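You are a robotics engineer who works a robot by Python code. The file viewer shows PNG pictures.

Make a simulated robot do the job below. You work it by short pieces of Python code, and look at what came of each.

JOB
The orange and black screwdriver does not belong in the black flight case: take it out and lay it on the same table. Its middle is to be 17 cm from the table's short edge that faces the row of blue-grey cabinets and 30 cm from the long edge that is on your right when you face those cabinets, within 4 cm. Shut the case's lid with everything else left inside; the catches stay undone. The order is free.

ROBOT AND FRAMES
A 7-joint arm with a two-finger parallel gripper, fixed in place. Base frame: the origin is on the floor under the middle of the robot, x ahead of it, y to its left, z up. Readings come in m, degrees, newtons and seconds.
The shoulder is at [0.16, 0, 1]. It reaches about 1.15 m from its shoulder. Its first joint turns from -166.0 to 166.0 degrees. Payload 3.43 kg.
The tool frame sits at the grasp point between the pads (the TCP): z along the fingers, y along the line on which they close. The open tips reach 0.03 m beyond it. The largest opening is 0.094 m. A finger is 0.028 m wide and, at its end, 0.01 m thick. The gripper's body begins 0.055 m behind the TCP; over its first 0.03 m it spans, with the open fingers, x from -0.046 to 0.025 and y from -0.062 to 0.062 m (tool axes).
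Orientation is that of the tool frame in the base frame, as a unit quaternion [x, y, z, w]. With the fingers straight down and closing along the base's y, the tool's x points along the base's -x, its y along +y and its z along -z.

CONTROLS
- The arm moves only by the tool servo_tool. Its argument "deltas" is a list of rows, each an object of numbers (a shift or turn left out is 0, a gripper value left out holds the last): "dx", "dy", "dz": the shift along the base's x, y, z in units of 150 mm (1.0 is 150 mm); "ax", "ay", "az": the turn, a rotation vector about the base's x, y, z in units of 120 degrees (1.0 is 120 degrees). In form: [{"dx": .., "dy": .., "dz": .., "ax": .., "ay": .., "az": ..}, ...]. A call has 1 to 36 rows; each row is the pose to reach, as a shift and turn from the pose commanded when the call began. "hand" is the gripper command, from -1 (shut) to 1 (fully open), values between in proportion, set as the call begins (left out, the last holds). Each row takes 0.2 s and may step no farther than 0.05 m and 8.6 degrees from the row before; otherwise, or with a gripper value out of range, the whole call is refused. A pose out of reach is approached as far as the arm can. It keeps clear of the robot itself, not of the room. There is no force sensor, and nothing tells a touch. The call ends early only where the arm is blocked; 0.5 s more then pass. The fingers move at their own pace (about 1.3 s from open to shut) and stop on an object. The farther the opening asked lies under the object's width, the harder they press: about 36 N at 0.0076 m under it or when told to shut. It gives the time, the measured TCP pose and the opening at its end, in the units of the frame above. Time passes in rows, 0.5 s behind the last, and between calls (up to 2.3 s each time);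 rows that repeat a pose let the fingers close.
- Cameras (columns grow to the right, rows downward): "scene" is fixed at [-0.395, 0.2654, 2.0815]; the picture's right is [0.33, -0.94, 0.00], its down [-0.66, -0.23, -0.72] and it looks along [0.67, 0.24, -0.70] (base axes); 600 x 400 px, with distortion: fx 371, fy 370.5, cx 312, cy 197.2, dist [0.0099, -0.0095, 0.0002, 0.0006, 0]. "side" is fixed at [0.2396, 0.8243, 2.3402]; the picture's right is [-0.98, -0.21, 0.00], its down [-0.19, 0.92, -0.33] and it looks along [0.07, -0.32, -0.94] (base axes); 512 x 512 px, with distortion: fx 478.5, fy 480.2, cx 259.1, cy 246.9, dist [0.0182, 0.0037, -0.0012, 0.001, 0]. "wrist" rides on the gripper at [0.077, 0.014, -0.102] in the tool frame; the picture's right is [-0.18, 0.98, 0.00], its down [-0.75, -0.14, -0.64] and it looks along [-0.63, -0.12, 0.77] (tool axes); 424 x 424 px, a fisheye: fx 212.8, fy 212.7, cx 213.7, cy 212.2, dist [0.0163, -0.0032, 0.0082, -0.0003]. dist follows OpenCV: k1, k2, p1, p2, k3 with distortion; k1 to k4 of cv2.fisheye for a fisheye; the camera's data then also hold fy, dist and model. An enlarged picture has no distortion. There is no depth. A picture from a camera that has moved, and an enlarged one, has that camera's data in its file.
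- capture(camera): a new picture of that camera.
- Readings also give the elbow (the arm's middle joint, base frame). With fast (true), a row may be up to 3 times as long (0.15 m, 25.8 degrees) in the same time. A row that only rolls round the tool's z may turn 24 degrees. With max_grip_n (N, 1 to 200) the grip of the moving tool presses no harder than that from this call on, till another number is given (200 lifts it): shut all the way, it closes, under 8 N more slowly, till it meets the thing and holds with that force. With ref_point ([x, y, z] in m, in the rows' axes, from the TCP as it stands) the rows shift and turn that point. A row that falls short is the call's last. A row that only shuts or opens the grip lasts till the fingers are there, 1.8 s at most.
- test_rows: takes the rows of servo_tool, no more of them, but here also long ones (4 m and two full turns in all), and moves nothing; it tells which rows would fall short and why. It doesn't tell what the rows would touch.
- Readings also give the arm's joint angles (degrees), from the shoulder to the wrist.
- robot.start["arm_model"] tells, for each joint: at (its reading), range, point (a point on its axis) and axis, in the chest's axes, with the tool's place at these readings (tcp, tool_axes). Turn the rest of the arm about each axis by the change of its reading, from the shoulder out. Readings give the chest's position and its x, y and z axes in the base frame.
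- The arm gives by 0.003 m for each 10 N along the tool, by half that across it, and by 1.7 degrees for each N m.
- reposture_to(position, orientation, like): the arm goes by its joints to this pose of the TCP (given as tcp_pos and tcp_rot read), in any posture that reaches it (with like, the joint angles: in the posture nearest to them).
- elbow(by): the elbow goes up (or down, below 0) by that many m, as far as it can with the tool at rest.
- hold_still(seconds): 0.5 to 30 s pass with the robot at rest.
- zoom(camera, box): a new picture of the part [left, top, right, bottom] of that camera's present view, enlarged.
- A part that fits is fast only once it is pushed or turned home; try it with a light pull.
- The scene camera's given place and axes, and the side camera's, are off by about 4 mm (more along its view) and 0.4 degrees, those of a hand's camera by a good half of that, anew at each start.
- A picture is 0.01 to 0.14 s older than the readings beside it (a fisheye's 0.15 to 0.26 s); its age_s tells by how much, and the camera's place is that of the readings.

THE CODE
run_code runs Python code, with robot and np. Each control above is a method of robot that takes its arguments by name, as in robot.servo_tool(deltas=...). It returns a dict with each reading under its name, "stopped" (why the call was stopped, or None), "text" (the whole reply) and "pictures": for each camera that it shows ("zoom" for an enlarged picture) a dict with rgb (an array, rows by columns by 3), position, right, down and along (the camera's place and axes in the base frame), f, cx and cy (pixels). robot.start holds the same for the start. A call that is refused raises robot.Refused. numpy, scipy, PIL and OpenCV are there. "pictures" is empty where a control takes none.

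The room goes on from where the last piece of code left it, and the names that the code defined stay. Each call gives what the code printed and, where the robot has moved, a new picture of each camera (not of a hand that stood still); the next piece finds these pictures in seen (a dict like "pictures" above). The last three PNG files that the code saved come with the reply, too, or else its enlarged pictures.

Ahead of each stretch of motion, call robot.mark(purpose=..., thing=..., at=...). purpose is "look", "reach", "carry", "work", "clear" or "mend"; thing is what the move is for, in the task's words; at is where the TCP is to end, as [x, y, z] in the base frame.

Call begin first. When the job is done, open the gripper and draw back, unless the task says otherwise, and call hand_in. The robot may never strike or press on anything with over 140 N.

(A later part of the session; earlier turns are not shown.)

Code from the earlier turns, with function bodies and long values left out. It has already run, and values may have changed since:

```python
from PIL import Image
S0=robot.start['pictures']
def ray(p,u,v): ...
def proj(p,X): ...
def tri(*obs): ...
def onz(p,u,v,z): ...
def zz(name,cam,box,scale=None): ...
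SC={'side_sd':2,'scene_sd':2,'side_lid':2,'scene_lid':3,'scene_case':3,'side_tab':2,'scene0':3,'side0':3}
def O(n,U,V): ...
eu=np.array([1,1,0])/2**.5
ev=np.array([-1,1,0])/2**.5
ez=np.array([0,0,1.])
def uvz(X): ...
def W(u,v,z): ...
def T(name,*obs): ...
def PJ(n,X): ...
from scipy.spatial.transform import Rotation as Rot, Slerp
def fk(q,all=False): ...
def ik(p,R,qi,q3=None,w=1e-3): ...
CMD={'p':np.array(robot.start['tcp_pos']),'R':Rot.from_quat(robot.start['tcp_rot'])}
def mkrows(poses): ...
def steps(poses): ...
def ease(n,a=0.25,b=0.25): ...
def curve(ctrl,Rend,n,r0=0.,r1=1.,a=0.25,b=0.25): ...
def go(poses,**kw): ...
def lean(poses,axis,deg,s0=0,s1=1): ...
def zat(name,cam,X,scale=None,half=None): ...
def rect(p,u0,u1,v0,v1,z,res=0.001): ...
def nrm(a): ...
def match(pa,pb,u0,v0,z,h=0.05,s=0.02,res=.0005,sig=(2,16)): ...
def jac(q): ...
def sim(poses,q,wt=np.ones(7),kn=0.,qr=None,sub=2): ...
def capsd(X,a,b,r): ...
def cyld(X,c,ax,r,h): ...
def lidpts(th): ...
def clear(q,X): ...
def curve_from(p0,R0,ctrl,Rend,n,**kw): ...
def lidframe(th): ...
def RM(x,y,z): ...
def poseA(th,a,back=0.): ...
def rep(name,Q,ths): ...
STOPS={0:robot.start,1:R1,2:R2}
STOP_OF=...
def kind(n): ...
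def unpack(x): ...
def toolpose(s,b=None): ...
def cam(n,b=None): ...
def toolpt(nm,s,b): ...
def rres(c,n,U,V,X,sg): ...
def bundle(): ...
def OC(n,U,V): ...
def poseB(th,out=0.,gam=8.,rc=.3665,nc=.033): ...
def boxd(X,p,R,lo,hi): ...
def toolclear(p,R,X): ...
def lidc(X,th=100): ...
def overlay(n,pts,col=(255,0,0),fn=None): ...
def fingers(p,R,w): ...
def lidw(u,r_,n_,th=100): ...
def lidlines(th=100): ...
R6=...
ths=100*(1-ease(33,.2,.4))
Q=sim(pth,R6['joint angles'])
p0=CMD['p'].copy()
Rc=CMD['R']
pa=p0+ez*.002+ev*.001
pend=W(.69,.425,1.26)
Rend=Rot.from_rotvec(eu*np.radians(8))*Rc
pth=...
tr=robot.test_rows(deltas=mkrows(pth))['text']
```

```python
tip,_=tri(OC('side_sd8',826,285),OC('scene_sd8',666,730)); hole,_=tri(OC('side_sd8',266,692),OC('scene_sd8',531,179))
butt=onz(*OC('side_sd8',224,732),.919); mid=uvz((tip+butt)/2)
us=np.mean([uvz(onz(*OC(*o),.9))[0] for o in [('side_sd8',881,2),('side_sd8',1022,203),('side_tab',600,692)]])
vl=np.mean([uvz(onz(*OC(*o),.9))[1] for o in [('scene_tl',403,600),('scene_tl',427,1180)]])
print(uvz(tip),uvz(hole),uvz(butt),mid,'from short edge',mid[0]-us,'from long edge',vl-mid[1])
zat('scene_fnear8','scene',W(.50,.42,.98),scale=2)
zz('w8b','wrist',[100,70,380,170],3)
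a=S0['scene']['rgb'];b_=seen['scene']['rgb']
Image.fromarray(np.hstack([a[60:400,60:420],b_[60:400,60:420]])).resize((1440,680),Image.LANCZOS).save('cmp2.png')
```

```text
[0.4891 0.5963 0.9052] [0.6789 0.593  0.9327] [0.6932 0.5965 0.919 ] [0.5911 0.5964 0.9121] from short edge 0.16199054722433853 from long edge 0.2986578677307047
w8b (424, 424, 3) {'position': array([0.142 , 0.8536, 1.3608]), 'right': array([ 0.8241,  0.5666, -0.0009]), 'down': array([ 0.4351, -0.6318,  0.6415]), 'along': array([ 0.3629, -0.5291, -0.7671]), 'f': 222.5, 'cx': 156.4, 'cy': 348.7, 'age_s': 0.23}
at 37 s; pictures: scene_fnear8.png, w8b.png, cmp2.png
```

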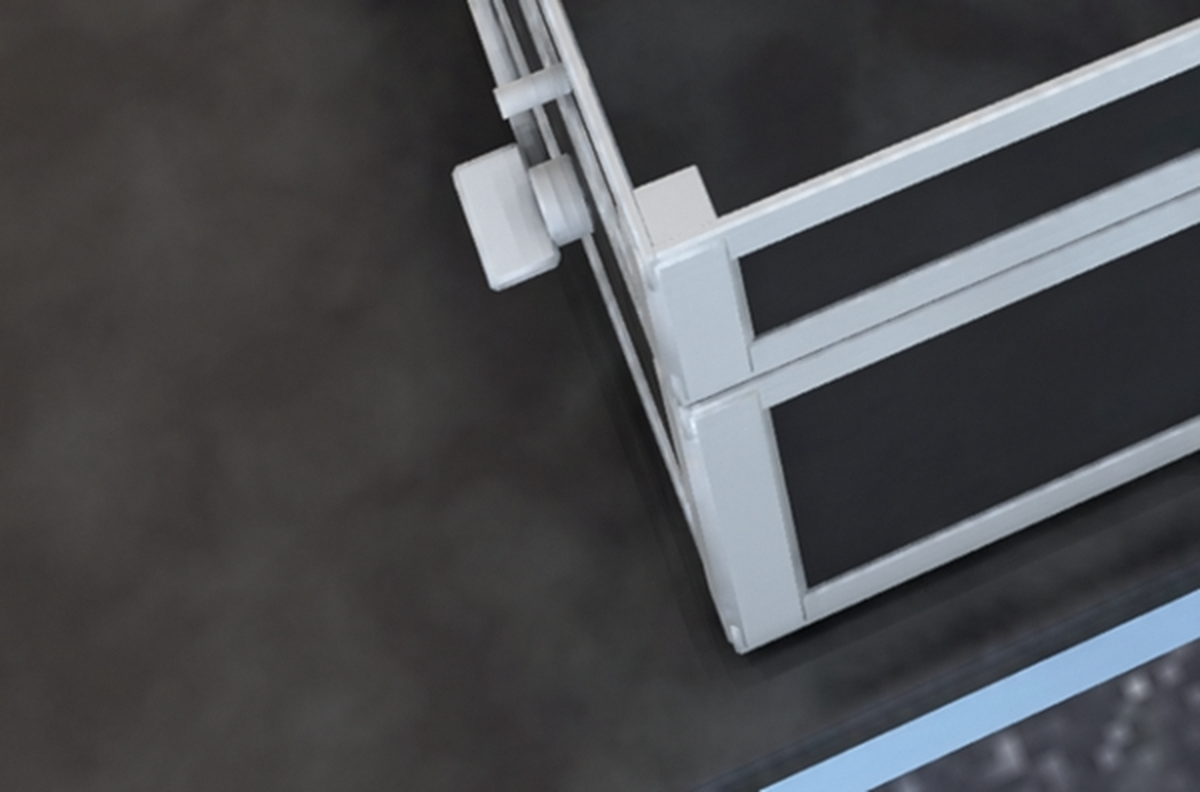

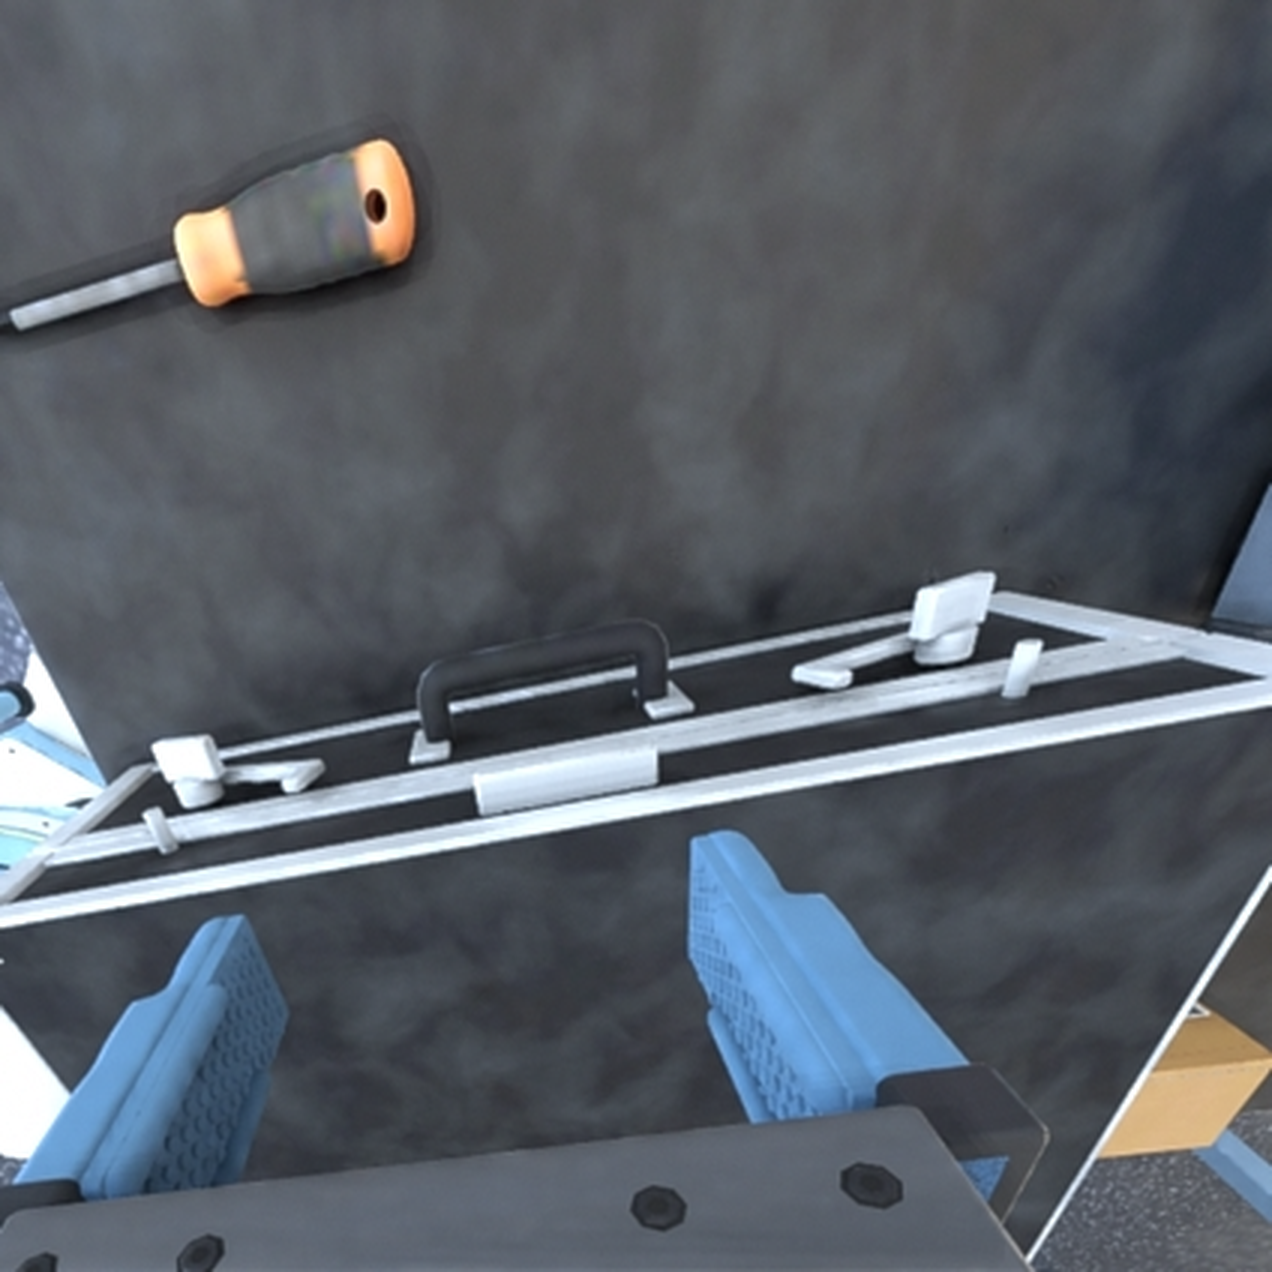

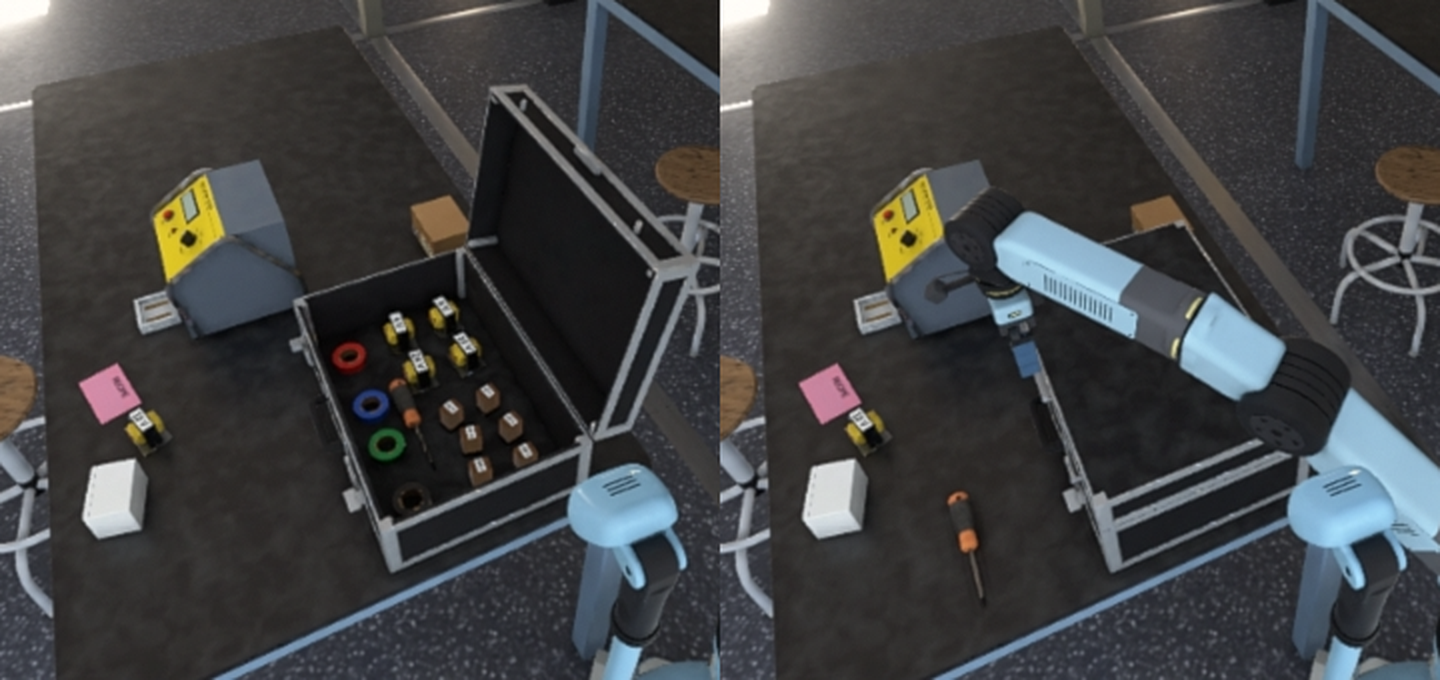

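Request:
hand_in()

```text
Handed in.
```

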